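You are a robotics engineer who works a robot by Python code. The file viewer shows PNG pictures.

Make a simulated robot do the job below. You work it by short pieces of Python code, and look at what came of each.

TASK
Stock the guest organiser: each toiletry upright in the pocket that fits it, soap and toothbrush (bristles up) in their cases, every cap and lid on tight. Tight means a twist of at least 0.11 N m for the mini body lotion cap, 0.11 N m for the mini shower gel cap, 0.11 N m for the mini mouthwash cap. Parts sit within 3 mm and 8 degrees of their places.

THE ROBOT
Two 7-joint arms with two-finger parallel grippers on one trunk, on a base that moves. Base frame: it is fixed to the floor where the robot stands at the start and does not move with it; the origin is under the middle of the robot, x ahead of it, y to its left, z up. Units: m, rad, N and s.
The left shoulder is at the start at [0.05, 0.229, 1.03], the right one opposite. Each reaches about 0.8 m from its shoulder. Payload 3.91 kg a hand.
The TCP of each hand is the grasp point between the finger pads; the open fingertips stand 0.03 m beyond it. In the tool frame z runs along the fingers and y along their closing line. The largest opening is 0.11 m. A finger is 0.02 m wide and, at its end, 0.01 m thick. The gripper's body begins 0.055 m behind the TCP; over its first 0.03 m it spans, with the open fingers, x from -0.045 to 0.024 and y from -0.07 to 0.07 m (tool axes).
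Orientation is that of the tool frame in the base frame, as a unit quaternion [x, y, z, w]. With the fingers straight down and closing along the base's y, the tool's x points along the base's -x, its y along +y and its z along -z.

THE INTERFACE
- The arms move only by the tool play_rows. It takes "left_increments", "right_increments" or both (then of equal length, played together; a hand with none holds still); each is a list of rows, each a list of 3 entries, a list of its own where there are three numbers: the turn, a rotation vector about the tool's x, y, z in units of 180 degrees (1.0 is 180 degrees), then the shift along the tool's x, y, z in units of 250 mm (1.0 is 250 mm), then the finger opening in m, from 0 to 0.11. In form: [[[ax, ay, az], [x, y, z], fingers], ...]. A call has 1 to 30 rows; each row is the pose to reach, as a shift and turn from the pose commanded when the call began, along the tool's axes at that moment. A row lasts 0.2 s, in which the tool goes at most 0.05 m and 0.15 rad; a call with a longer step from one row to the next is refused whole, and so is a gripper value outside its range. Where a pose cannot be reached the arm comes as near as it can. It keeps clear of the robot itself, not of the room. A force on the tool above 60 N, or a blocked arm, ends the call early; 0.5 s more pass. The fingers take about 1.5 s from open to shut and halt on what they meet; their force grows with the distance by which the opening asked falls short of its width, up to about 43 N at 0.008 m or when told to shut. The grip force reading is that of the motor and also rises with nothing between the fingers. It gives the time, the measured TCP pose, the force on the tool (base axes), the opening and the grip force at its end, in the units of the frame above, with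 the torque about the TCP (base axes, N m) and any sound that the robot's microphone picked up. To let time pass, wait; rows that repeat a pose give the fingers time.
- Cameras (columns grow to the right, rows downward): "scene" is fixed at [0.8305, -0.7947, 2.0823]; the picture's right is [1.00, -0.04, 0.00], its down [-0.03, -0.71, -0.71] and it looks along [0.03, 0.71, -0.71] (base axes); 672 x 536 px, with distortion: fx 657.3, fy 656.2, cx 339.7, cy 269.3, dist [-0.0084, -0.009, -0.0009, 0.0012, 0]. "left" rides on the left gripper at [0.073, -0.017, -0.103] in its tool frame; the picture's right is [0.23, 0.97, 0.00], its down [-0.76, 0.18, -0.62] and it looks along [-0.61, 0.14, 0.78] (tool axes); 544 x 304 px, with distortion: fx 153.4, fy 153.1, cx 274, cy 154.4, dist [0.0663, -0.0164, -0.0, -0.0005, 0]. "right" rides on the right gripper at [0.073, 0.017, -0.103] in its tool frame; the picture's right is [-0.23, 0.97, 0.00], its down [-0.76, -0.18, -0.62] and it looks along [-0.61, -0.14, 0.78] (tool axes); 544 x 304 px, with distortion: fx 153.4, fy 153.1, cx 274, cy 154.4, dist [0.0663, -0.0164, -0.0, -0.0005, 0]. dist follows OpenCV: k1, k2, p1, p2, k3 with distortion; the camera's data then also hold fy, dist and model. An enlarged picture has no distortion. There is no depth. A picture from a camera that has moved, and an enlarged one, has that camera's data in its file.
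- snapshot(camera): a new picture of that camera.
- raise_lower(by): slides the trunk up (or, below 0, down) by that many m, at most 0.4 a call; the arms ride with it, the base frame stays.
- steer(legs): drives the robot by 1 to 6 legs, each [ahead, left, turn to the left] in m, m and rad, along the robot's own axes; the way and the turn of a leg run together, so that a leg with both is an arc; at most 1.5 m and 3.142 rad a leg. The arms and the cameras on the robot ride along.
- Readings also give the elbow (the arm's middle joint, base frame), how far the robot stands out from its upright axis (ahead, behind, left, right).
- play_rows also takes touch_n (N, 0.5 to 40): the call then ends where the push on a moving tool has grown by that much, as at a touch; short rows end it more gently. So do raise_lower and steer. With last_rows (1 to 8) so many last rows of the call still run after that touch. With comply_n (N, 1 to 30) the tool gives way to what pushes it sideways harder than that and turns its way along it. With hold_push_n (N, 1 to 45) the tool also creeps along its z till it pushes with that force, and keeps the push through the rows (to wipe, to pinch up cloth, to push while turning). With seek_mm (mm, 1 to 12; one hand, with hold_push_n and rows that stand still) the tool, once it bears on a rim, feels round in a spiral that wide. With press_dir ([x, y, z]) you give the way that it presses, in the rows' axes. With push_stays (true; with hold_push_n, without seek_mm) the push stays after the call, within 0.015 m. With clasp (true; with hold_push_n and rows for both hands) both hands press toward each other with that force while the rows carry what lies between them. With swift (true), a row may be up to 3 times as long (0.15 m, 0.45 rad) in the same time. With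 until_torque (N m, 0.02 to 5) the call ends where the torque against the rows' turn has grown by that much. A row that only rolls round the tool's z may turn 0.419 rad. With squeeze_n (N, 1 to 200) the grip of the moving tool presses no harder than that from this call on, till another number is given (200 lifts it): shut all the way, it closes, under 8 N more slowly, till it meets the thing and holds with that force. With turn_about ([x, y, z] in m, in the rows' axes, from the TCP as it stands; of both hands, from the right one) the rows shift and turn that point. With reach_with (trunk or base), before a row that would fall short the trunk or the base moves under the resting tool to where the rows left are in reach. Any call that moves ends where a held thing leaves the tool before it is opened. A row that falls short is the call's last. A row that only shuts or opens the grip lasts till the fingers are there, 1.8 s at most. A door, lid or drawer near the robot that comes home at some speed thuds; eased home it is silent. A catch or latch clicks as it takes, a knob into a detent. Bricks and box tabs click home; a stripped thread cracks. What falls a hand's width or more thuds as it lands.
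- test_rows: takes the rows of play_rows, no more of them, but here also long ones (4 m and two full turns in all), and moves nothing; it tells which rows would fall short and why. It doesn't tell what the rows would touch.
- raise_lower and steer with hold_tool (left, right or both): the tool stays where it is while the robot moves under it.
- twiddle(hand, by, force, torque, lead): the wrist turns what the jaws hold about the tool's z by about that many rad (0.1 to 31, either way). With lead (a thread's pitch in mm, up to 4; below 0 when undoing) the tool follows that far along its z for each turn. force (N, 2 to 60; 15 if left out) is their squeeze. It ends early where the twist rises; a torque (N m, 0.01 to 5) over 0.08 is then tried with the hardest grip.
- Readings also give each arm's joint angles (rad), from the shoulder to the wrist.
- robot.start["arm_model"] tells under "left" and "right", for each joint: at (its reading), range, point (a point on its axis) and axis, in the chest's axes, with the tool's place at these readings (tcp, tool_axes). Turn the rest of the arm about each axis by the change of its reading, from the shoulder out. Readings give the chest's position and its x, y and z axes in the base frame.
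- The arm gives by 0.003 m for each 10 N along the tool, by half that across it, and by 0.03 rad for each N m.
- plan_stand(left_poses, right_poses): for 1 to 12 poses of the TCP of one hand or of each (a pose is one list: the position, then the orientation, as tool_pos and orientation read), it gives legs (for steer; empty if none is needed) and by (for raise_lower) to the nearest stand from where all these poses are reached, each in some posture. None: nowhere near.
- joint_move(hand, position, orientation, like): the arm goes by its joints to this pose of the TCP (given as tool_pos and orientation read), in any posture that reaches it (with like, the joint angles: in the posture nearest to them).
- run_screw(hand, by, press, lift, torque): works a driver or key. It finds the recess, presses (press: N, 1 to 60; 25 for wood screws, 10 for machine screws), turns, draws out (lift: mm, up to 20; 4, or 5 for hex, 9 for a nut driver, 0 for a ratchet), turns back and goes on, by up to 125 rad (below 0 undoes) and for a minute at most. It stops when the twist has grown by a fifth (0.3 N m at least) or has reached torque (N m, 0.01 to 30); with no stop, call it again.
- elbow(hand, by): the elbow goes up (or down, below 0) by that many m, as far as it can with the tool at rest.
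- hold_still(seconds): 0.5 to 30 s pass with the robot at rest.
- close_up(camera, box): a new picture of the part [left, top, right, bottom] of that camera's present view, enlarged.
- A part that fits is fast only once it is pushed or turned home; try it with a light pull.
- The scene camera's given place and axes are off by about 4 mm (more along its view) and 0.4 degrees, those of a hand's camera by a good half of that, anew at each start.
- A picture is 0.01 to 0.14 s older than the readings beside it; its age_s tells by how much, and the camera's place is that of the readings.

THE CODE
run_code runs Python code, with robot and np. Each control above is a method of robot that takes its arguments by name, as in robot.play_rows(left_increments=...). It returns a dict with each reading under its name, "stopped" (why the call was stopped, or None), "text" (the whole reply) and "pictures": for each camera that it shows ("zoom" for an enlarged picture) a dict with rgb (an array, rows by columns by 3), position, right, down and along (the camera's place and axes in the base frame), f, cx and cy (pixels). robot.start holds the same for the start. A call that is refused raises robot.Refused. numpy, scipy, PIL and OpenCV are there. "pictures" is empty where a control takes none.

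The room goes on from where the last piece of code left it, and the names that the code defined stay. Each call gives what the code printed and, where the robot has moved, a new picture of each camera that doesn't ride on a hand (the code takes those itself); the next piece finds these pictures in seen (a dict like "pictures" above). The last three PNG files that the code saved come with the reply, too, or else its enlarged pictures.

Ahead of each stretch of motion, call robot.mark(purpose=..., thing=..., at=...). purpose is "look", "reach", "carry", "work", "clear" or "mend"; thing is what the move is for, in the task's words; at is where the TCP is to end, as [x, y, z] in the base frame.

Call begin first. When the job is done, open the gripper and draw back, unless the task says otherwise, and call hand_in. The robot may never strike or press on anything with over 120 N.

Request:
begin()

```text
The code runs in /workdir/runs/start0.
clock: 0.0
left_tool_pos: [0.3369, 0.2927, 1.0278]
left_orientation: [-0.001, 1.0, 0.0, 0.0]
left_ft_force: [0.7, -0.2, -0.4]
left_ft_torque: [-0.01, 0.03, -0.01]
left_width: 0.11
left_gripper_force: 0.1
left_joint angles: [-0.157, 2.203, 0.524, 2.056, 2.264, -1.531, 0.693]
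left_elbow: [0.0962, 0.4726, 1.2146]
right_tool_pos: [0.5087, -0.0589, 1.0296]
right_orientation: [0.0, 1.0, 0.0, 0.0]
right_ft_force: [0.2, -0.2, 1.2]
right_ft_torque: [0.02, 0.0, 0.0]
right_width: 0.11
right_gripper_force: 0.2
right_joint angles: [1.749, 0.225, -1.204, 1.206, 1.595, -2.011, 1.019]
right_elbow: [0.3471, -0.2819, 1.0906]
trunk travel left (down, up): [-0.25, 0.253]
robot x, y, heading: [0.0013, 0.0012, -0.002]
stands out: [0.556, 0.295, 0.548, 0.352]
chest position: [-0.0001, -0.0005, 1.0305]
chest axes: [[1.0, 0.0, 0.0], [0.0, 1.0, 0.0], [0.0, 0.0, 1.0]]
at 0 s; pictures: scene
```

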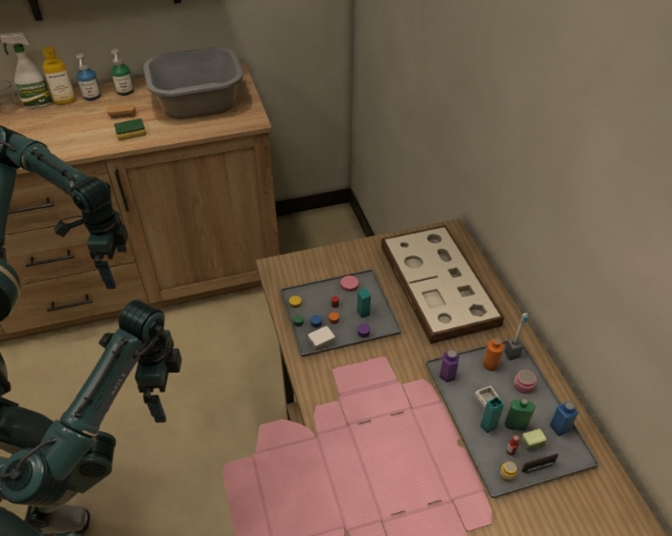

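```python
import json
from PIL import Image
print(robot.start.keys())
print(robot.start['text'] if 'text' in robot.start else '')
print({k:v for k,v in robot.start['pictures']['scene'].items() if k!='rgb'})
print(robot.start['arm_model'])
Z={}
for n,b in dict(caps=[272,258,412,370],org=[375,215,520,350],tray=[420,305,605,505]).items():
    r=robot.close_up(camera='scene',box=b)
    Z[n]=r['pictures']['zoom']
    print(n,{k:v for k,v in Z[n].items() if k!='rgb'},Z[n]['rgb'].shape)
    Image.fromarray(Z[n]['rgb']).save(n+'.png')
```

```text
dict_keys(['stopped', 'text', 'clock', 'left_tool_pos', 'left_orientation', 'left_ft_force', 'left_ft_torque', 'left_width', 'left_gripper_force', 'left_joint angles', 'left_elbow', 'right_tool_pos', 'right_orientation', 'right_ft_force', 'right_ft_torque', 'right_width', 'right_gripper_force', 'right_joint angles', 'right_elbow', 'trunk travel left (down, up)', 'robot x, y, heading', 'stands out', 'chest position', 'chest axes', 'pictures', 'arm_model'])
clock: 0.0
left_tool_pos: [0.3369, 0.2927, 1.0278]
left_orientation: [-0.001, 1.0, 0.0, 0.0]
left_ft_force: [0.7, -0.2, -0.4]
left_ft_torque: [-0.01, 0.03, -0.01]
left_width: 0.11
left_gripper_force: 0.1
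left_joint angles: [-0.157, 2.203, 0.524, 2.056, 2.264, -1.531, 0.693]
left_elbow: [0.0962, 0.4726, 1.2146]
right_tool_pos: [0.5087, -0.0589, 1.0296]
right_orientation: [0.0, 1.0, 0.0, 0.0]
right_ft_force: [0.2, -0.2, 1.2]
right_ft_torque: [0.02, 0.0, 0.0]
right_width: 0.11
right_gripper_force: 0.2
right_joint angles: [1.749, 0.225, -1.204, 1.206, 1.595, -2.011, 1.019]
right_elbow: [0.3471, -0.2819, 1.0906]
trunk travel left (down, up): [-0.25, 0.253]
robot x, y, heading: [0.0013, 0.0012, -0.002]
stands out: [0.556, 0.295, 0.548, 0.352]
chest position: [-0.0001, -0.0005, 1.0305]
chest axes: [[1.0, 0.0, 0.0], [0.0, 1.0, 0.0], [0.0, 0.0, 1.0]]
{'position': array([ 0.8305, -0.7947,  2.0823]), 'right': array([ 0.9993, -0.037 ,  0.    ]), 'down': array([-0.0261, -0.7059, -0.7079]), 'along': array([ 0.0262,  0.7074, -0.7063]), 'f': 657.3, 'cx': 339.7, 'cy': 269.3, 'fy': 656.2, 'dist': array([-0.0084, -0.009 , -0.0009,  0.0012,  0.    ]), 'model': 'radial', 'age_s': 0.062}
{'left': {'at': [-0.15673, 2.2033, 0.52325, 2.05687, 2.26404, -1.53048, 0.69359], 'range': [[-1.15192, 2.96706], [-0.40143, 2.56563], [-2.56563, 2.56563], [0.03491, 2.51327], [-2.86234, 2.86234], [-2.00713, 2.00713], [-3.00197, 3.00197]], 'point': [[0.05, 0.1646, 0.0], [0.05, 0.229, 0.0], [0.0586, 0.304, 0.0543], [0.097, 0.4731, 0.1863], [0.181, 0.4234, 0.1952], [0.3379, 0.2933, 0.187], [0.3379, 0.2933, 0.132]], 'axis': [[0.0, -1.0, 0.0], [0.9877, 0.0, -0.1561], [-0.0922, -0.8066, -0.5839], [0.3845, 0.512, -0.7681], [-0.7691, 0.6379, 0.0403], [-0.6384, -0.7697, -0.0007], [-0.0005, -0.0004, 1.0]], 'slides': [False, False, False, False, False, False, False], 'tcp': [0.338, 0.2934, -0.003], 'tool_axes': [[-1.0, -0.0011, -0.0005], [-0.0011, 1.0, 0.0004], [0.0005, 0.0004, -1.0]]}, 'right': {'at': [1.74812, 0.2248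, -1.2041, 1.2062, 1.59488, -2.0101, 1.0191], 'range': [[-1.15192, 2.96706], [-0.40143, 2.56563], [-2.56563, 2.56563], [0.03491, 2.51327], [-2.86234, 2.86234], [-2.00713, 2.00713], [-3.00197, 3.00197]], 'point': [[0.05, -0.1646, 0.0], [0.05, -0.229, 0.0], [0.1392, -0.2497, 0.016], [0.3503, -0.2799, 0.0611], [0.4128, -0.2165, 0.1023], [0.5095, -0.0593, 0.1891], [0.5095, -0.0593, 0.1341]], 'axis': [[0.0, -1.0, 0.0], [0.1764, 0.0, -0.9843], [0.9596, -0.2228, 0.1719], [-0.2433, -0.3495, 0.9048], [0.4744, 0.7708, 0.4253], [0.8516, -0.5242, 0.0], [0.0, 0.0, -1.0]], 'slides': [False, False, False, False, False, False, False], 'tcp': [0.5095, -0.0593, -0.0009], 'tool_axes': [[-1.0, 0.0, 0.0], [0.0, 1.0, 0.0], [0.0, 0.0, -1.0]]}}
caps {'position': array([ 0.8305, -0.7947,  2.0823]), 'right': array([ 0.9993, -0.037 ,  0.    ]), 'down': array([-0.0261, -0.7059, -0.7079]), 'along': array([ 0.0262,  0.7074, -0.7063]), 'f': 3149.0, 'cx': 324.9, 'cy': 53.9, 'age_s': 0.062} (538, 672, 3)
org {'position': array([ 0.8305, -0.7947,  2.0823]), 'right': array([ 0.9993, -0.037 ,  0.    ]), 'down': array([-0.0261, -0.7059, -0.7079]), 'along': array([ 0.0262,  0.7074, -0.7063]), 'f': 2612.4, 'cx': -92.6, 'cy': 215.9, 'age_s': 0.062} (538, 672, 3)
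tray {'position': array([ 0.8305, -0.7947,  2.0823]), 'right': array([ 0.9993, -0.037 ,  0.    ]), 'down': array([-0.0261, -0.7059, -0.7079]), 'along': array([ 0.0262,  0.7074, -0.7063]), 'f': 1756.8, 'cx': -126.7, 'cy': -95.8, 'age_s': 0.062} (538, 672, 3)
at 0 s; pictures: caps.png, org.png, tray.png
```

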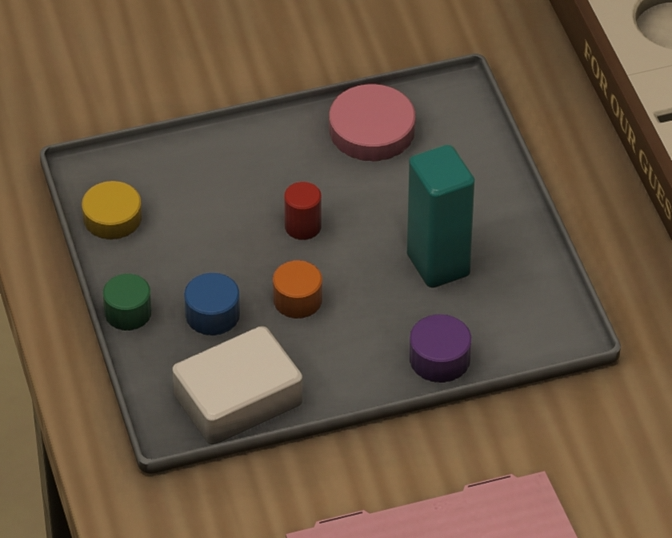

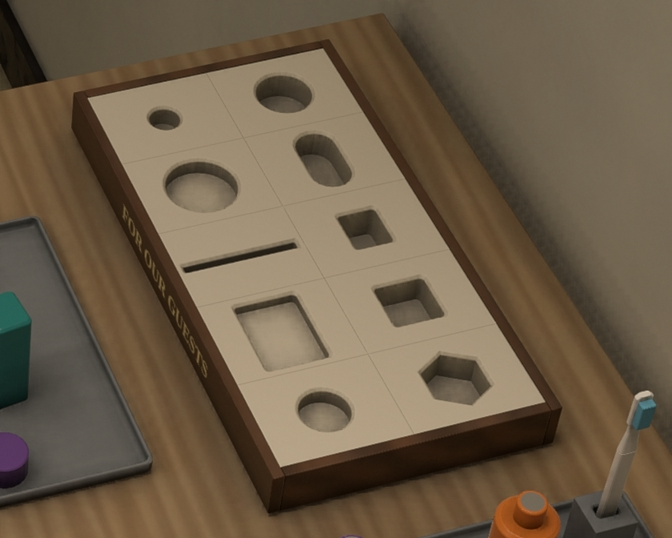

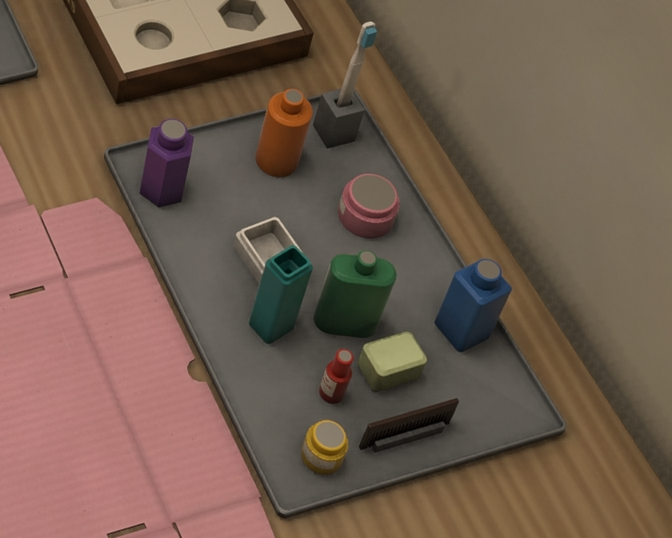

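```python
def zoom(cam,b,n):
    r=robot.close_up(camera=cam,box=b)
    Z[n]=r['pictures']['zoom']
    Image.fromarray(Z[n]['rgb']).save(n+'.png')
    print(n,{k:v for k,v in Z[n].items() if k in('f','cx','cy')},Z[n]['rgb'].shape)
    return Z[n]
zoom('scene',[432,305,544,395],'t1')
zoom('scene',[468,365,580,455],'t2')
zoom('scene',[478,410,590,500],'t3')
```

```text
t1 {'f': 3912.7, 'cx': -547.1, 'cy': -213.2} (538, 672, 3)
t2 {'f': 3902.1, 'cx': -759.0, 'cy': -569.7} (538, 672, 3)
t3 {'f': 3891.5, 'cx': -815.8, 'cy': -835.3} (538, 672, 3)
at 0 s; pictures: t1.png, t2.png, t3.png
```

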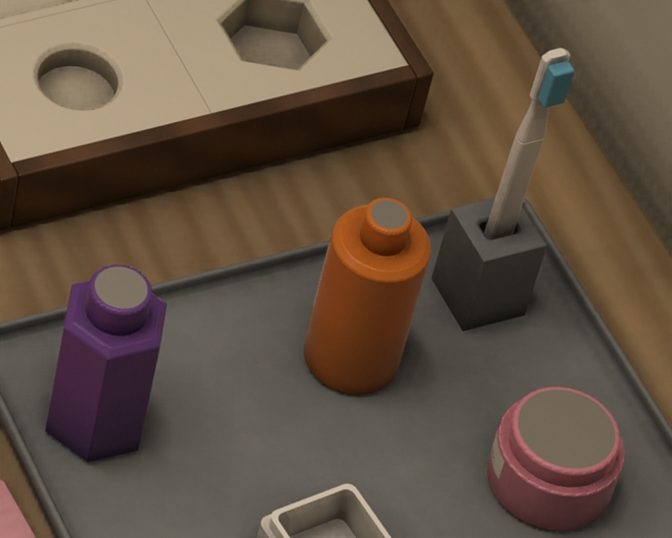

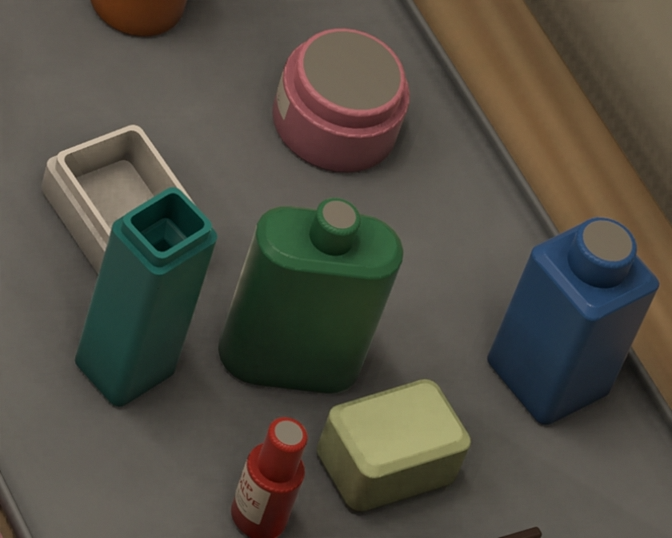

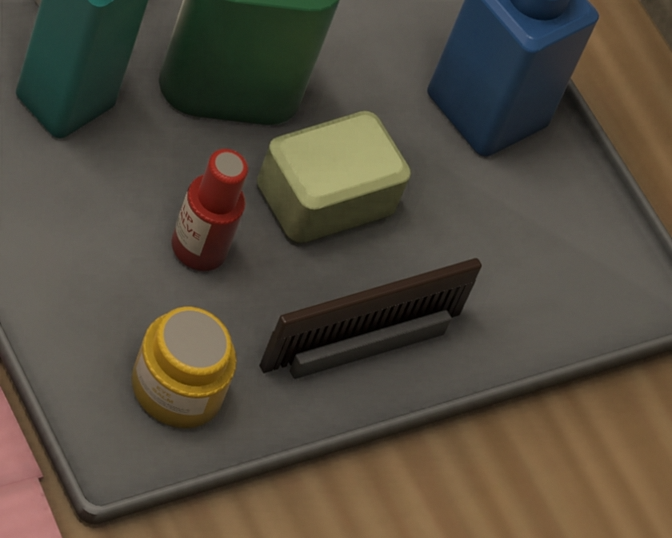

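```python
def snap(cam,n=None,scale=2):
    r=robot.snapshot(camera=cam)
    p=r['pictures'][cam]
    n=n or cam
    Z[n]=p
    im=Image.fromarray(p['rgb'])
    im.resize((im.width*scale,im.height*scale),Image.LANCZOS).save(n+'.png')
    return p
for c in ['left','right']:
    p=snap(c,c+'0')
    print({k:v for k,v in p.items() if k!='rgb'})
```

```text
{'position': array([0.2659, 0.2771, 1.129 ]), 'right': array([-2.276e-01,  9.738e-01,  8.000e-04]), 'down': array([0.7616, 0.1775, 0.6233]), 'along': array([ 0.6068,  0.1425, -0.782 ]), 'f': 153.4, 'cx': 274.0, 'cy': 154.4, 'fy': 153.1, 'dist': array([ 0.0663, -0.0164, -0.    , -0.0005,  0.    ]), 'model': 'radial', 'age_s': 0.022}
{'position': array([ 0.4367, -0.0428,  1.134 ]), 'right': array([2.258e-01, 9.741e-01, 8.000e-04]), 'down': array([ 0.762 , -0.1771,  0.6229]), 'along': array([ 0.6069, -0.14  , -0.7824]), 'f': 153.4, 'cx': 274.0, 'cy': 154.4, 'fy': 153.1, 'dist': array([ 0.0663, -0.0164, -0.    , -0.0005,  0.    ]), 'model': 'radial', 'age_s': 0.048}
at 0 s; pictures: left0.png, right0.png
```

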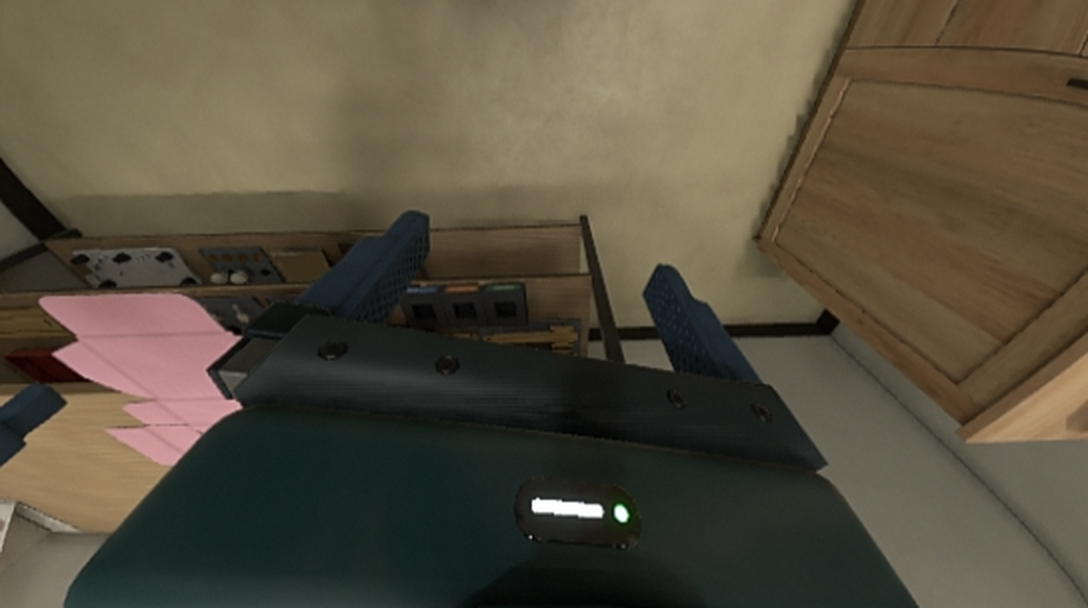

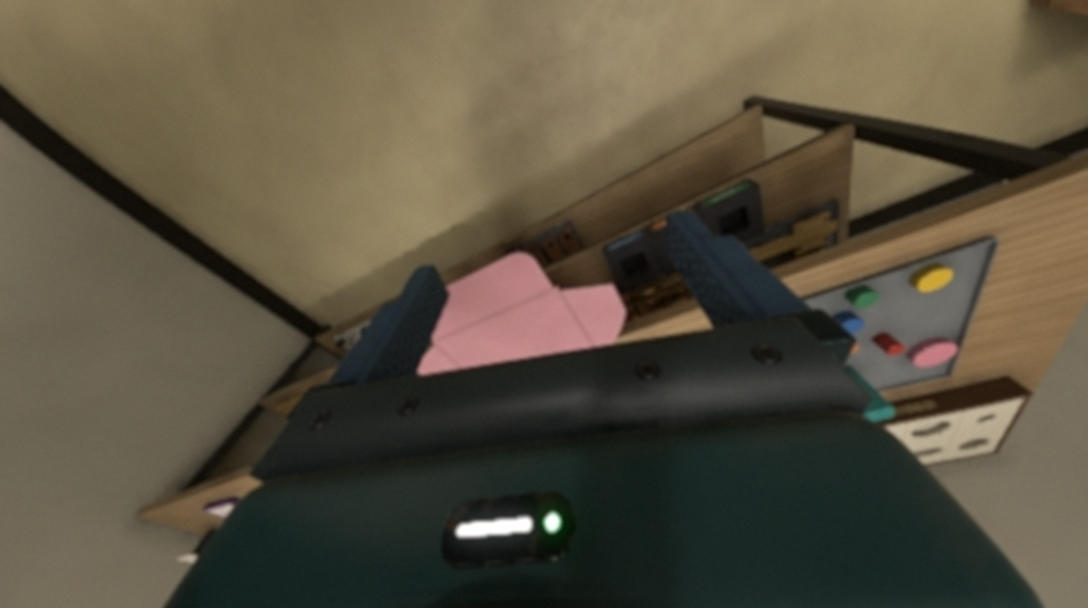

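```python
import cv2
from scipy.spatial.transform import Rotation as Rot
np.set_printoptions(precision=4,suppress=True,linewidth=160)
def KD(p):
    K=np.array([[p['f'],0,p['cx']],[0,p.get('fy',p['f']),p['cy']],[0,0,1.]])
    D=np.array(p.get('dist',np.zeros(5)),float)
    return K,D
def RC(p): return np.array([p['right'],p['down'],p['along']],float)
def ray(p,u,v):
    K,D=KD(p)
    x=cv2.undistortPointsIter(np.array([[[u,v]]],float),K,D,None,None,(3,100,1e-9))[0,0]
    d=RC(p).T@np.array([x[0],x[1],1.])
    return np.array(p['position'],float),d/np.linalg.norm(d)
def onz(p,u,v,z):
    o,d=ray(p,u,v); return o+d*(z-o[2])/d[2]
def proj(p,X):
    X=np.atleast_2d(np.array(X,float)); K,D=KD(p)
    c=(X-np.array(p['position']))@RC(p).T
    return cv2.projectPoints(c,np.zeros(3),np.zeros(3),K,D)[0][:,0,:]
def tri(*obs):
    A=np.zeros((3,3));b=np.zeros(3);rs=[]
    for p,u,v in obs:
        o,d=ray(p,u,v);M=np.eye(3)-np.outer(d,d);A+=M;b+=M@o;rs.append((o,M))
    X=np.linalg.solve(A,b)
    return X,np.array([np.linalg.norm(M@(X-o)) for o,M in rs])
Z['s0']=robot.start['pictures']['scene']
zoom('right',[395,100,530,240],'rz')
```

```text
rz {'f': 350.0, 'cx': -137.2, 'cy': 119.7} (307, 544, 3)
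at 0 s; pictures: rz.png
```

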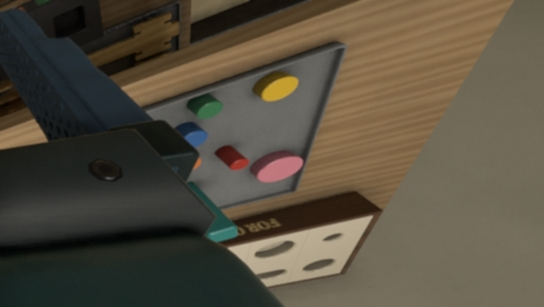

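```python
c=Z['caps'];rz=Z['rz'];o=Z['org']
for n,a,b in [('yellow',(112,203),(279,88)),('green',(127,294),(208,108)),('pink',(372,114),(279,168.5)),('red',(303,195),(241,162))
  ,('trayc',(45,152),(344,44)),('trayc2',(481,57),(295,190))]:
    print(n,*tri((c,*a),(rz,*b)))
for n,a,b in [('small',(165,118),(333,237)),('pinkp',(201,186),(274,248)),('round',(284,93),(318,265)),('corner',(75,93),(382,210)),('c2',(329,41),(345,272))]:
    print(n,*tri((o,*a),(rz,*b)))
```

```text
yellow [0.7576 0.3719 0.8019] [0.0031 0.0031]
green [0.7664 0.2998 0.8072] [0.0042 0.0042]
pink [0.9032 0.4319 0.8052] [0.0026 0.0026]
red [0.8619 0.3613 0.8168] [0.0024 0.0024]
trayc [0.7188 0.4234 0.7912] [0.002 0.002]
trayc2 [0.9681 0.4837 0.7987] [0.001 0.001]
small [1.0628 0.5535 0.8267] [0.0004 0.0004]
pinkp [1.0805 0.4838 0.8255] [0.0014 0.0014]
round [1.1502 0.5753 0.8277] [0.0005 0.0005]
corner [1.0014 0.5823 0.8264] [0.0004 0.0004]
c2 [1.1913 0.6354 0.8252] [0.0012 0.0012]
at 0 s; pictures: none, as the robot has not moved
```

```python
from PIL import ImageDraw
def ortho(p,z,x0,x1,y0,y1,res=0.001,n=None,grid=0.05,th=0.0):
    # picture: up = +u, left = +v ; frame turned by th about the origin
    xs=np.arange(x1,x0,-res);ys=np.arange(y1,y0,-res)
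    X,Y=np.meshgrid(xs,ys,indexing='ij')
    c_,s_=np.cos(th),np.sin(th)
    P=np.stack([(c_*X-s_*Y).ravel(),(s_*X+c_*Y).ravel(),np.full(X.size,z)],1)
    K,D=KD(p);cc=(P-np.array(p['position']))@RC(p).T
    x=cc[:,0]/cc[:,2];y=cc[:,1]/cc[:,2];r2=x*x+y*y
    rad=1+D[0]*r2+D[1]*r2**2
    xd=x*rad+2*D[2]*x*y+D[3]*(r2+2*x*x);yd=y*rad+D[2]*(r2+2*y*y)+2*D[3]*x*y
    u=K[0,0]*xd+K[0,2];v=K[1,1]*yd+K[1,2]
    bad=(cc[:,2]<=0)|(r2>4);u[bad]=-10
    im=cv2.remap(p['rgb'],u.reshape(X.shape).astype('f4'),v.reshape(X.shape).astype('f4'),cv2.INTER_CUBIC)
    I=Image.fromarray(im);d=ImageDraw.Draw(I,'RGBA')
    if grid:
        for gx in np.arange(np.ceil(x0/grid)*grid,x1,grid):
            r=(x1-gx)/res;d.line([(0,r),(I.width,r)],fill=(0,255,255,70));d.text((2,r),'%.3f'%gx,fill=(255,255,0,255))
        for gy in np.arange(np.ceil(y0/grid)*grid,y1,grid):
            r=(y1-gy)/res;d.line([(r,0),(r,I.height)],fill=(0,255,255,70));d.text((r+1,2),'%.3f'%gy,fill=(255,255,0,255))
    if n: I.save(n+'.png')
    return I
ortho(Z['s0'],0.787,0.45,1.55,-0.45,0.75,0.00125,'map',0.1)
s=Z['s0']
for n,a in dict(tc1=(257,260),tc2=(461,219),te=(302,420),tw=(671,532),pinkA=(224,466),pinkB=(260,426),pinkC=(234,535)).items(): print(n,onz(s,*a,0.787))
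```

```text
tc1 [0.6459 0.5486 0.787 ]
tc2 [1.2527 0.7044 0.787 ]
te [0.775  0.0209 0.787 ]
tw [ 1.5115 -0.2661  0.787 ]
pinkA [ 0.6077 -0.0874  0.787 ]
pinkB [0.6804 0.0086 0.787 ]
pinkC [ 0.6405 -0.2388  0.787 ]
at 0 s; pictures: map.png
```

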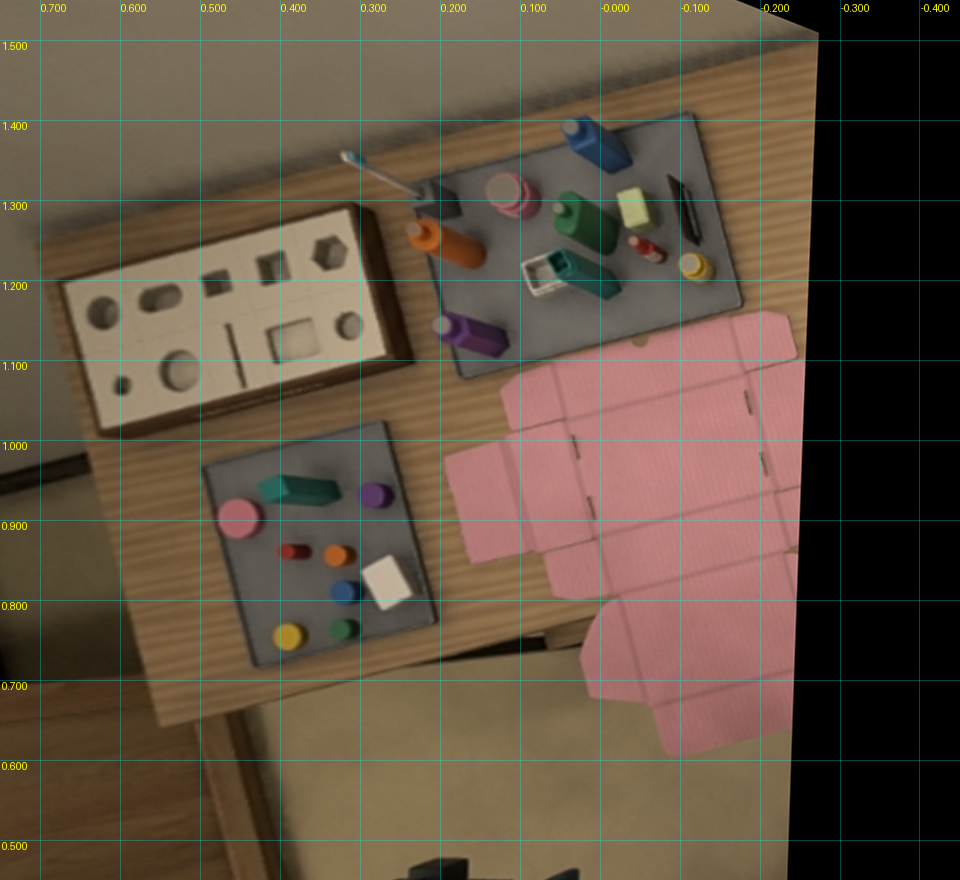

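```python
TH=np.radians(14.0)
U=np.array([np.cos(TH),np.sin(TH),0]);V=np.array([-np.sin(TH),np.cos(TH),0]);ZZ=np.array([0,0,1.])
def W(u,v,z): return U*u+V*v+ZZ*z
def T(X): X=np.array(X,float); return np.array([X@U,X@V,X[2]])
def Rdown(yaw=0,tilt=0):
    # yaw relative to table; tilt leans fingers forward (away from the camera side)
    return Rot.from_euler('z',TH+np.radians(yaw))*Rot.from_euler('y',-np.radians(tilt))*Rot.from_quat([0,1,0,0])
def pose(p,R): return list(map(float,p))+list(map(float,R.as_quat()))
for n,(u,v) in dict(blue=(1.305,-0.346),brush=(1.307,-0.13),hexp=(1.265,0.0),rnd=(1.255,0.28),cap=(0.83,0.18),yel=(1.15,-0.42)).items():
  for tilt in (0,30,60,90):
    for h in ('left','right'):
        r=robot.plan_stand(**{h+'_poses':[pose(W(u,v,0.86),Rdown(0,tilt))]})
        print(n,tilt,h,r['text'][:300].replace('\n',' | '))
zoom('left',[10,80,330,200],'lz')
zoom('scene',[0,380,200,536],'basez')
```

```text
blue 0 left legs: None | by: None
blue 0 right legs: None | by: None
blue 30 left legs: [[0.6, -0.45, 0.0], [0.0, 0.0, -0.524]] | by: -0.1
blue 30 right legs: [[0.6, -0.45, 0.0], [0.0, 0.0, 1.571]] | by: -0.1
blue 60 left legs: [[0.6, -0.45, 0.0], [0.0, 0.0, -0.524]] | by: -0.1
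blue 60 right legs: [[0.45, 0.0, 0.0], [0.0, 0.0, 1.047]] | by: 0.0
blue 90 left legs: [[0.6, -0.45, 0.0], [0.0, 0.0, -0.262]] | by: -0.1
blue 90 right legs: [[0.45, 0.0, 0.0], [0.0, 0.0, 1.047]] | by: -0.1
brush 0 left legs: None | by: None
brush 0 right legs: None | by: None
brush 30 left legs: [[0.45, 0.075, 0.0], [0.0, 0.0, -1.047]] | by: 0.0
brush 30 right legs: [[0.45, 0.075, 0.0], [0.0, 0.0, 1.571]] | by: 0.0
brush 60 left legs: [[0.45, 0.0, 0.0], [0.0, 0.0, -1.047]] | by: 0.0
brush 60 right legs: [[0.45, 0.075, 0.0], [0.0, 0.0, 1.047]] | by: 0.0
brush 90 left legs: [[0.45, 0.0, 0.0], [0.0, 0.0, -1.047]] | by: 0.0
brush 90 right legs: [[0.45, 0.075, 0.0], [0.0, 0.0, 1.047]] | by: 0.0
hexp 0 left legs: [[0.45, 0.075, 0.0], [0.0, 0.0, -1.047]] | by: 0.0
hexp 0 right legs: [[0.825, 0.9, 0.0], [0.0, 0.0, 0.262]] | by: 0.0
hexp 30 left legs: [[0.45, 0.075, 0.0], [0.0, 0.0, -1.047]] | by: 0.0
hexp 30 right legs: [[0.45, 0.075, 0.0], [0.0, 0.0, 1.571]] | by: 0.0
hexp 60 left legs: [[0.45, 0.0, 0.0], [0.0, 0.0, -0.524]] | by: 0.0
hexp 60 right legs: [[0.375, 0.225, 0.0], [0.0, 0.0, 1.047]] | by: 0.0
hexp 90 left legs: [[0.45, 0.075, 0.0], [0.0, 0.0, -0.262]] | by: -0.1
hexp 90 right legs: [[0.375, 0.225, 0.0], [0.0, 0.0, 1.047]] | by: 0.0
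rnd 0 left legs: [[0.825, 0.9, 0.0], [0.0, 0.0, -1.047]] | by: 0.0
rnd 0 right legs: [[0.825, 0.9, 0.0]] | by: 0.0
rnd 30 left legs: [[0.375, 0.3, 0.0], [0.0, 0.0, -1.047]] | by: 0.0
rnd 30 right legs: [[0.375, 0.375, 0.0], [0.0, 0.0, 1.571]] | by: 0.0
rnd 60 left legs: [[0.375, 0.225, 0.0], [0.0, 0.0, -0.524]] | by: 0.0
rnd 60 right legs: [[0.375, 0.375, 0.0], [0.0, 0.0, 1.047]] | by: 0.0
rnd 90 left legs: [[0.45, 0.075, 0.0], [0.0, 0.0, -0.262]] | by: -0.1
rnd 90 right legs: [[0.375, 0.3, 0.0], [0.0, 0.0, 1.047]] | by: -0.1
cap 0 left legs: [[0.225, 0.075, 0.0]] | by: 0.0
cap 0 right legs: [[0.3, 0.375, 0.0]] | by: 0.0
cap 30 left legs: [[0.15, 0.0, 0.0]] | by: 0.0
cap 30 right legs: [[0.3, 0.225, 0.0]] | by: 0.0
cap 60 left legs: [[0.075, 0.075, 0.0]] | by: 0.0
cap 60 right legs: [[0.225, 0.225, 0.0]] | by: 0.0
cap 90 left legs: [[0.075, 0.075, 0.0]] | by: 0.0
cap 90 right legs: [[0.225, 0.225, 0.0]] | by: 0.0
yel 0 left legs: [[0.6, -0.45, 0.0], [0.0, 0.0, -0.524]] | by: -0.1
yel 0 right legs: [[0.6, -0.45, 0.0], [0.0, 0.0, 1.571]] | by: -0.1
yel 30 left legs: [[0.6, -0.45, 0.0]] | by: -0.1
yel 30 right legs: [[0.45, 0.0, 0.0], [0.0, 0.0, 1.047]] | by: 0.0
yel 60 left legs: [[0.525, -0.45, 0.0]] | by: 0.0
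yel 60 right legs: [[0.45, 0.075, 0.0], [0.0, 0.0, 0.524]] | by: 0.0
yel 90 left legs: [[0.45, -0.3, 0.0], [0.0, 0.0, -0.262]] | by: -0.1
yel 90 right legs: [[0.45, 0.0, 0.0], [0.0, 0.0, 0.262]] | by: -0.1
lz {'f': 273.5, 'cx': 444.8, 'cy': 178.4} (307, 544, 3)
basez {'f': 2179.2, 'cx': 1135.8, 'cy': -361.9} (538, 672, 3)
at 0 s; pictures: scene, lz.png, basez.png
```

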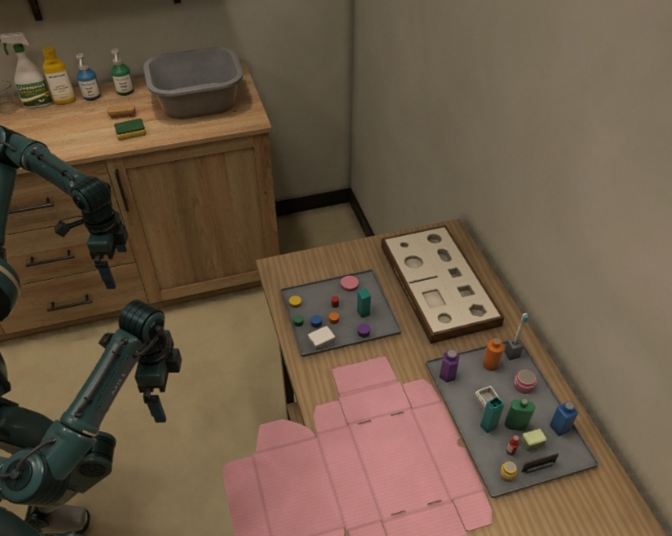

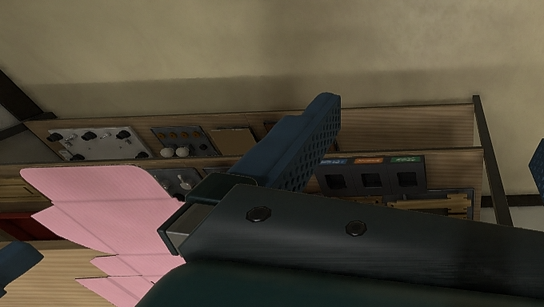

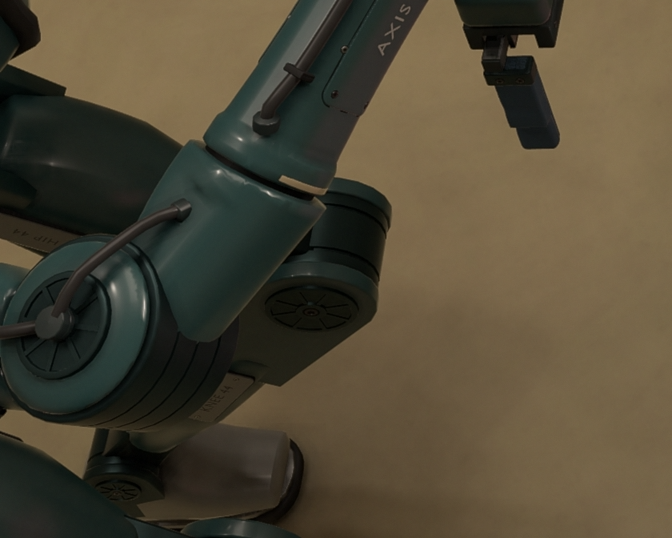

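```python
b=Z['basez']
def ony(p,u,v,y):
    o,d=ray(p,u,v); return o+d*(y-o[1])/d[1]
print('toe',onz(b,303,475,0.01),'outer',onz(b,255,520,0.01),'inner',onz(b,250,425,0.05))
for y in(-0.12,-0.15,-0.18): print('knee',ony(b,312,310,y),ony(b,378,300,y),'ankle',ony(b,118,488,y))
print('cab',T(onz(s,278,275,0.08)),T(onz(s,0,335,0.08)), 'wall',T(onz(s,350,203,0.0)))
for z in (0.85,0.9,0.95):print(T(onz(s,271,128,z)))
l0=Z['lz']
for a in [(22,170),(125,166),(32,215),(75,277)]: print(a,T(onz(l0,*a,0.789)))
for a in [(224,466),(234,535),(260,426),(290,420)]: print(a,T(onz(s,*a,0.789)))

AM=robot.start['arm_model']
def fk(h,q,full=False):
    m=AM[h];R=np.eye(3);t=np.zeros(3);pts=[];axs=[]
    for i in range(7):
        a=np.array(m['axis'][i]);a=a/np.linalg.norm(a);p=np.array(m['point'][i])
        pts.append(R@p+t);axs.append(R@a)
        Ri=Rot.from_rotvec(a*(q[i]-m['at'][i])).as_matrix()
        t=R@(p-Ri@p)+t;R=R@Ri
    P=R@np.array(m['tcp'])+t;Rt=R@np.array(m['tool_axes']).T
    return (P,Rt,np.array(pts),np.array(axs)) if full else (P,Rt)
print(fk('left',np.zeros(7),True))
for tilt in(0,):
  for d in (1.22,1.24,1.26,1.28,1.30):
   for v in (-0.3,-0.1,0.0,0.1):
    r=robot.plan_stand(left_poses=[pose(W(d,v,0.86),Rdown(0,0))])
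    L=r['legs'];print(d,v,L,r['by'],T([L[0][0],L[0][1],0]) if L else None)
```

```text
toe [0.0557 0.1596 0.01  ] outer [0.02   0.1168 0.01  ] inner [0.0078 0.1931 0.05  ]
knee [ 0.3488 -0.12    0.844 ] [ 0.3914 -0.12    0.8535] ankle [ 0.1538 -0.12    0.6073]
knee [ 0.3703 -0.15    0.899 ] [ 0.4109 -0.15    0.9081] ankle [ 0.1839 -0.15    0.6729]
knee [ 0.3917 -0.18    0.9541] [ 0.4304 -0.18    0.9628] ankle [ 0.214  -0.18    0.7385]
cab [0.9076 0.9959 0.08  ] [-0.2162  0.9741  0.08  ] wall [1.3727 1.4693 0.    ]
[0.9212 0.9309 0.85  ]
[0.9088 0.8537 0.9   ]
[0.8963 0.7765 0.95  ]
(22, 170) [ 0.5693 -0.4539  0.789 ]
(125, 166) [ 0.5642 -0.2889  0.789 ]
(32, 215) [ 0.6679 -0.5336  0.789 ]
(75, 277) [ 0.864  -0.6265  0.789 ]
(224, 466) [ 0.5686 -0.233   0.789 ]
(234, 535) [ 0.5637 -0.3876  0.789 ]
(260, 426) [ 0.6622 -0.1575  0.789 ]
(290, 420) [ 0.7307 -0.161   0.789 ]
(array([ 0.05  ,  0.229 , -0.7999]), array([[-1.    ,  0.0001, -0.    ],
       [ 0.0001,  1.    , -0.0002],
       [ 0.    , -0.0002, -1.    ]]), array([[ 0.05  ,  0.1646,  0.    ],
       [ 0.05  ,  0.229 ,  0.    ],
       [ 0.05  ,  0.229 , -0.093 ],
       [ 0.07  ,  0.229 , -0.31  ],
       [ 0.05  ,  0.229 , -0.4059],
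       [ 0.05  ,  0.229 , -0.6099],
       [ 0.05  ,  0.2289, -0.6649]]), array([[ 0.    , -1.    ,  0.    ],
       [ 1.    ,  0.    , -0.    ],
       [ 0.0001,  0.0001,  1.    ],
       [ 0.    , -1.    ,  0.0001],
       [ 0.0001,  0.0002,  1.    ],
       [-0.    , -1.    ,  0.0002],
       [ 0.    ,  0.0002,  1.    ]]))
1.22 -0.3 [[0.45, 0.075, 0.0], [0.0, 0.0, -1.571]] 0.0 [ 0.4548 -0.0361  0.    ]
1.22 -0.1 [[0.45, 0.075, 0.0], [0.0, 0.0, -1.047]] 0.0 [ 0.4548 -0.0361  0.    ]
1.22 0.0 [[0.45, 0.075, 0.0], [0.0, 0.0, -1.047]] 0.0 [ 0.4548 -0.0361  0.    ]
1.22 0.1 [[0.45, 0.075, 0.0], [0.0, 0.0, -1.047]] 0.0 [ 0.4548 -0.0361  0.    ]
1.24 -0.3 None None None
1.24 -0.1 [[0.45, 0.075, 0.0], [0.0, 0.0, -1.047]] 0.0 [ 0.4548 -0.0361  0.    ]
1.24 0.0 [[0.45, 0.075, 0.0], [0.0, 0.0, -1.047]] 0.0 [ 0.4548 -0.0361  0.    ]
1.24 0.1 [[0.45, 0.075, 0.0], [0.0, 0.0, -1.047]] 0.0 [ 0.4548 -0.0361  0.    ]
1.26 -0.3 None None None
1.26 -0.1 [[0.45, 0.075, 0.0], [0.0, 0.0, -1.047]] 0.0 [ 0.4548 -0.0361  0.    ]
1.26 0.0 [[0.45, 0.075, 0.0], [0.0, 0.0, -1.047]] 0.0 [ 0.4548 -0.0361  0.    ]
1.26 0.1 [[0.825, 0.9, 0.0], [0.0, 0.0, -1.571]] 0.0 [1.0182 0.6737 0.    ]
1.28 -0.3 None None None
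1.28 -0.1 None None None
1.28 0.0 [[0.825, 0.9, 0.0], [0.0, 0.0, -1.571]] 0.0 [1.0182 0.6737 0.    ]
1.28 0.1 [[0.825, 0.9, 0.0], [0.0, 0.0, -1.571]] 0.0 [1.0182 0.6737 0.    ]
1.3 -0.3 None None None
1.3 -0.1 None None None
1.3 0.0 [[0.825, 0.9, 0.0], [0.0, 0.0, -1.571]] 0.0 [1.0182 0.6737 0.    ]
1.3 0.1 [[0.825, 0.9, 0.0], [0.0, 0.0, -1.571]] 0.0 [1.0182 0.6737 0.    ]
at 0 s; pictures: scene
```

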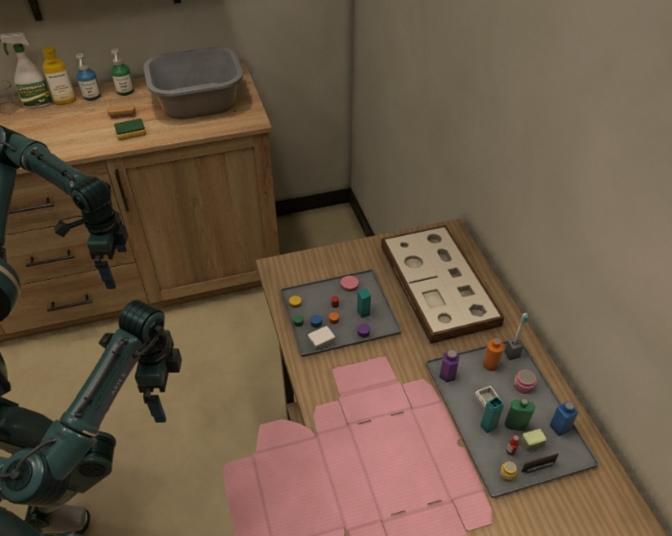

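```python
last=robot.start
def show(r,h='left'):
    print('t %.1f'%r['clock'],'stopped:',r['stopped'],'| uvz',T(r[h+'_tool_pos']),'w',r[h+'_width'],'gf',r[h+'_gripper_force'],'F',T(r[h+'_ft_force']),'Tq',T(r[h+'_ft_torque']))
    print('   q',r[h+'_joint angles'],'elbow',T(r[h+'_elbow']),'chest',T(r['chest position']))
def leg_to(u,v,psi,r=None):
    r=r or last
    x,y,hd=r['robot x, y, heading']
    d=W(u,v,0)[:2]-np.array([x,y]);th=TH+np.radians(psi)-hd
    a=-hd-th/2;k=1/np.sinc(th/2/np.pi)
    return [float(k*(np.cos(a)*d[0]-np.sin(a)*d[1])),float(k*(np.sin(a)*d[0]+np.cos(a)*d[1])),float(th)]
L=leg_to(0.455,-0.03,-90);print(L)
robot.mark(purpose='reach',thing='toiletries on the tray',at=list(map(float,W(0.748,-0.367,1.028))))
last=robot.steer(legs=[L]);print(last['text']);show(last)
print(T(list(last['robot x, y, heading'][:2])+[0]),np.degrees(last['robot x, y, heading'][2]-TH))
snap('left','l1');snap('right','r1')
```

```text
[0.3264874576953227, 0.36471078522636247, -1.3244502315156905]
clock: 4.0
left_tool_pos: [0.8205, -0.1692, 1.0272]
left_orientation: [0.613, 0.79, 0.0, 0.001]
left_ft_force: [-0.3, 1.2, -0.1]
left_ft_torque: [-0.03, -0.01, -0.01]
left_width: 0.11
left_gripper_force: 0.1
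left_joint angles: [-0.157, 2.203, 0.524, 2.058, 2.264, -1.531, 0.693]
left_elbow: [0.9315, 0.1074, 1.2142]
right_tool_pos: [0.5205, -0.4232, 1.0278]
right_orientation: [0.614, 0.79, 0.0, -0.001]
right_ft_force: [-0.5, 0.0, 0.8]
right_ft_torque: [0.0, -0.02, -0.01]
right_width: 0.11
right_gripper_force: 0.0
right_joint angles: [1.749, 0.225, -1.204, 1.206, 1.595, -2.011, 1.019]
right_elbow: [0.2678, -0.3243, 1.0935]
trunk travel left (down, up): [-0.25, 0.253]
robot x, y, heading: [0.4519, 0.0879, -1.326]
stands out: [0.557, 0.295, 0.548, 0.352]
chest position: [0.452, 0.0854, 1.0303]
chest axes: [[0.2478, -0.9688, -0.0002], [0.9688, 0.2478, 0.0], [0.0, -0.0002, 1.0]]
cut short: leg 1
t 4.0 stopped: None | uvz [ 0.7552 -0.3627  1.0272] w 0.11 gf 0.1 F [-0.0008  1.2369 -0.1   ] Tq [-0.0315 -0.0024 -0.01  ]
   q [-0.157, 2.203, 0.524, 2.058, 2.264, -1.531, 0.693] elbow [ 0.9298 -0.1211  1.2142] chest [ 0.4592 -0.0265  1.0303]
[ 0.4597 -0.024   0.    ] -89.97420363434716
at 4 s; pictures: scene, l1.png, r1.png
```

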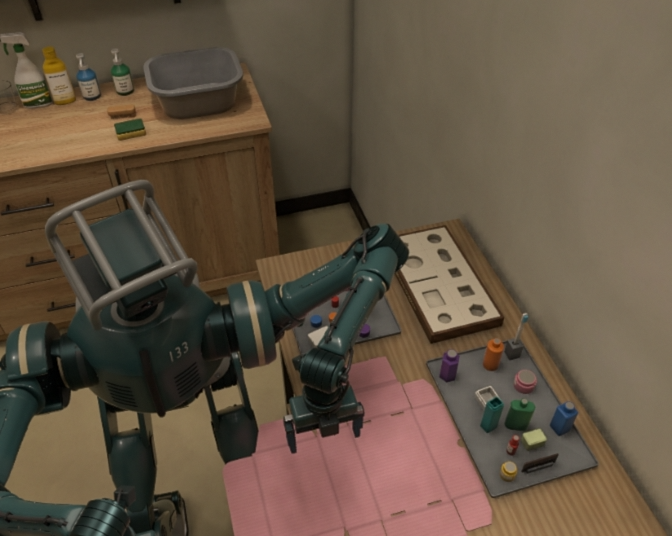

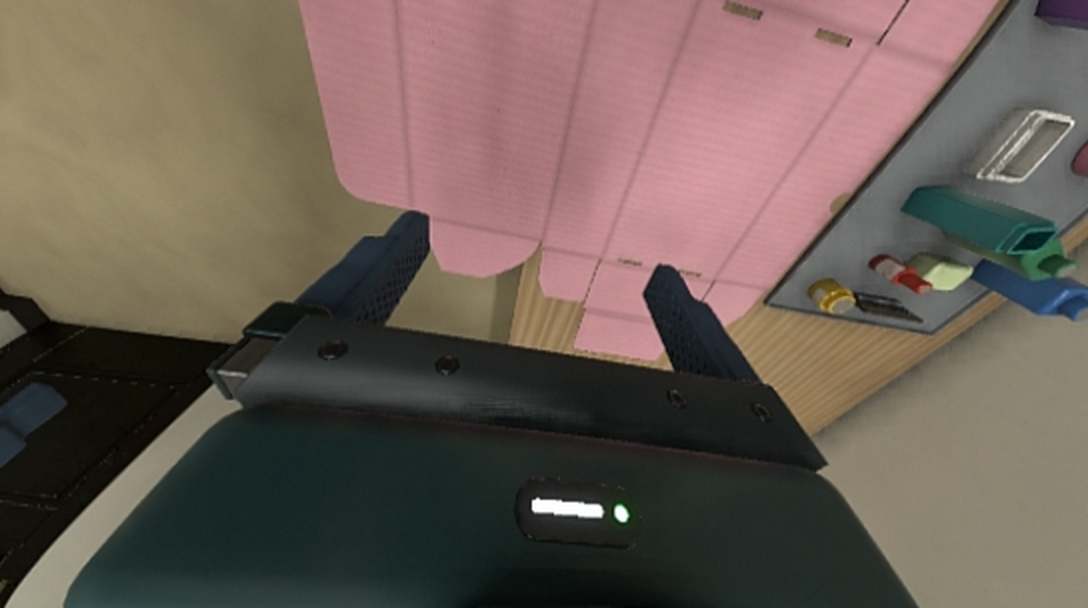

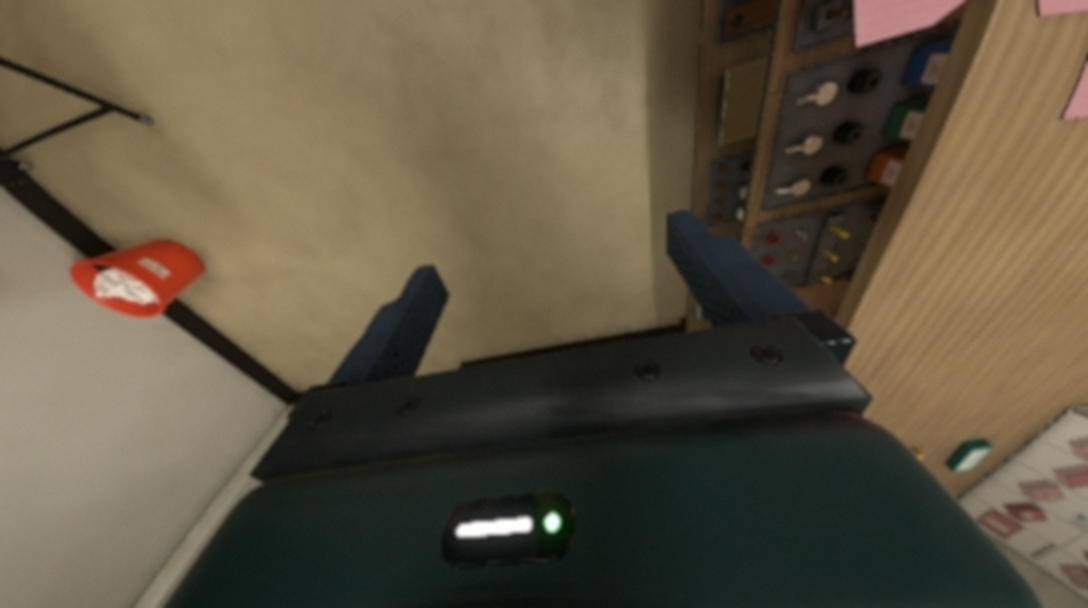

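```python
ZT=0.789
def height(p,base,top,z0=ZT):
    B=onz(p,*base,z0);o,d=ray(p,*top)
    t=((B-o)[:2]@d[:2])/(d[:2]@d[:2]);X=o+t*d
    return T(B),X[2]-z0,np.linalg.norm((X-B)[:2])
t1,t2,t3=Z['t1'],Z['t2'],Z['t3']
print('purple',height(t1,(89,461),(109,360)))
print('blue',height(t2,(548,422),(592,319)))
print('teal',height(t2,(117,406),(160,274)))
print('soap',height(t3,(296,243),(311,209)))
print('holder',height(t1,(463,329),(484,262)))
print('comb',height(t3,(265,372),(286,321)))
print('tealcap',height(Z['caps'],(433,286),(438,195)))
print('soaplid',height(Z['caps'],(214,438),(211,416)))
print('org',height(Z['org'],(272,512),(274,478),0.787))
l1=Z['l1']
print(tri((t3,89,515),(l1,765/2,302/2)),tri((Z['tray'],564,428),(l1,932/2,333/2)),tri((t3,229,164),(l1,930/2,289/2)))
ortho(Z['tray'],0.865,1.05,1.38,-0.48,-0.05,0.0005,'o1',0.05,TH)
ortho(Z['tray'],0.812,1.05,1.38,-0.48,-0.05,0.0005,'o2',0.05,TH)
ortho(Z['org'],0.826,1.08,1.36,-0.08,0.38,0.0005,'o3',0.05,TH)
```

```text
purple (array([ 1.1116, -0.1632,  0.789 ]), np.float64(0.06671675562267632), np.float64(7.727609170159884e-05))
blue (array([ 1.2973, -0.367 ,  0.789 ]), np.float64(0.06987277694321559), np.float64(0.0006500662169858669))
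teal (array([ 1.1453, -0.316 ,  0.789 ]), np.float64(0.08993776091571293), np.float64(0.0011868543731667523))
soap (array([ 1.2107, -0.3806,  0.789 ]), np.float64(0.02458597299370091), np.float64(0.0005083402655747535))
holder (array([ 1.2846, -0.1451,  0.789 ]), np.float64(0.044435384093931884), np.float64(0.00035871574453847635))
comb (array([ 1.1758, -0.4239,  0.789 ]), np.float64(0.03690549995397541), np.float64(0.00016063407997293493))
tealcap (array([0.9803, 0.086 , 0.789 ]), np.float64(0.07291839667310052), np.float64(0.0008552347550686414))
soaplid (array([0.8401, 0.0185, 0.789 ]), np.float64(0.018269596821390288), np.float64(0.0010884044371199863))
org (array([ 1.1215, -0.0426,  0.787 ]), np.float64(0.03311549218730436), np.float64(0.002026927423569862))
(array([ 1.1622, -0.1889,  0.8005]), array([0.006, 0.006])) (array([ 1.4031, -0.1245,  0.8006]), array([0.0036, 0.0036])) (array([ 1.2254, -0.0871,  0.858 ]), array([0.0037, 0.0037]))
at 4 s; pictures: o1.png, o2.png, o3.png
```

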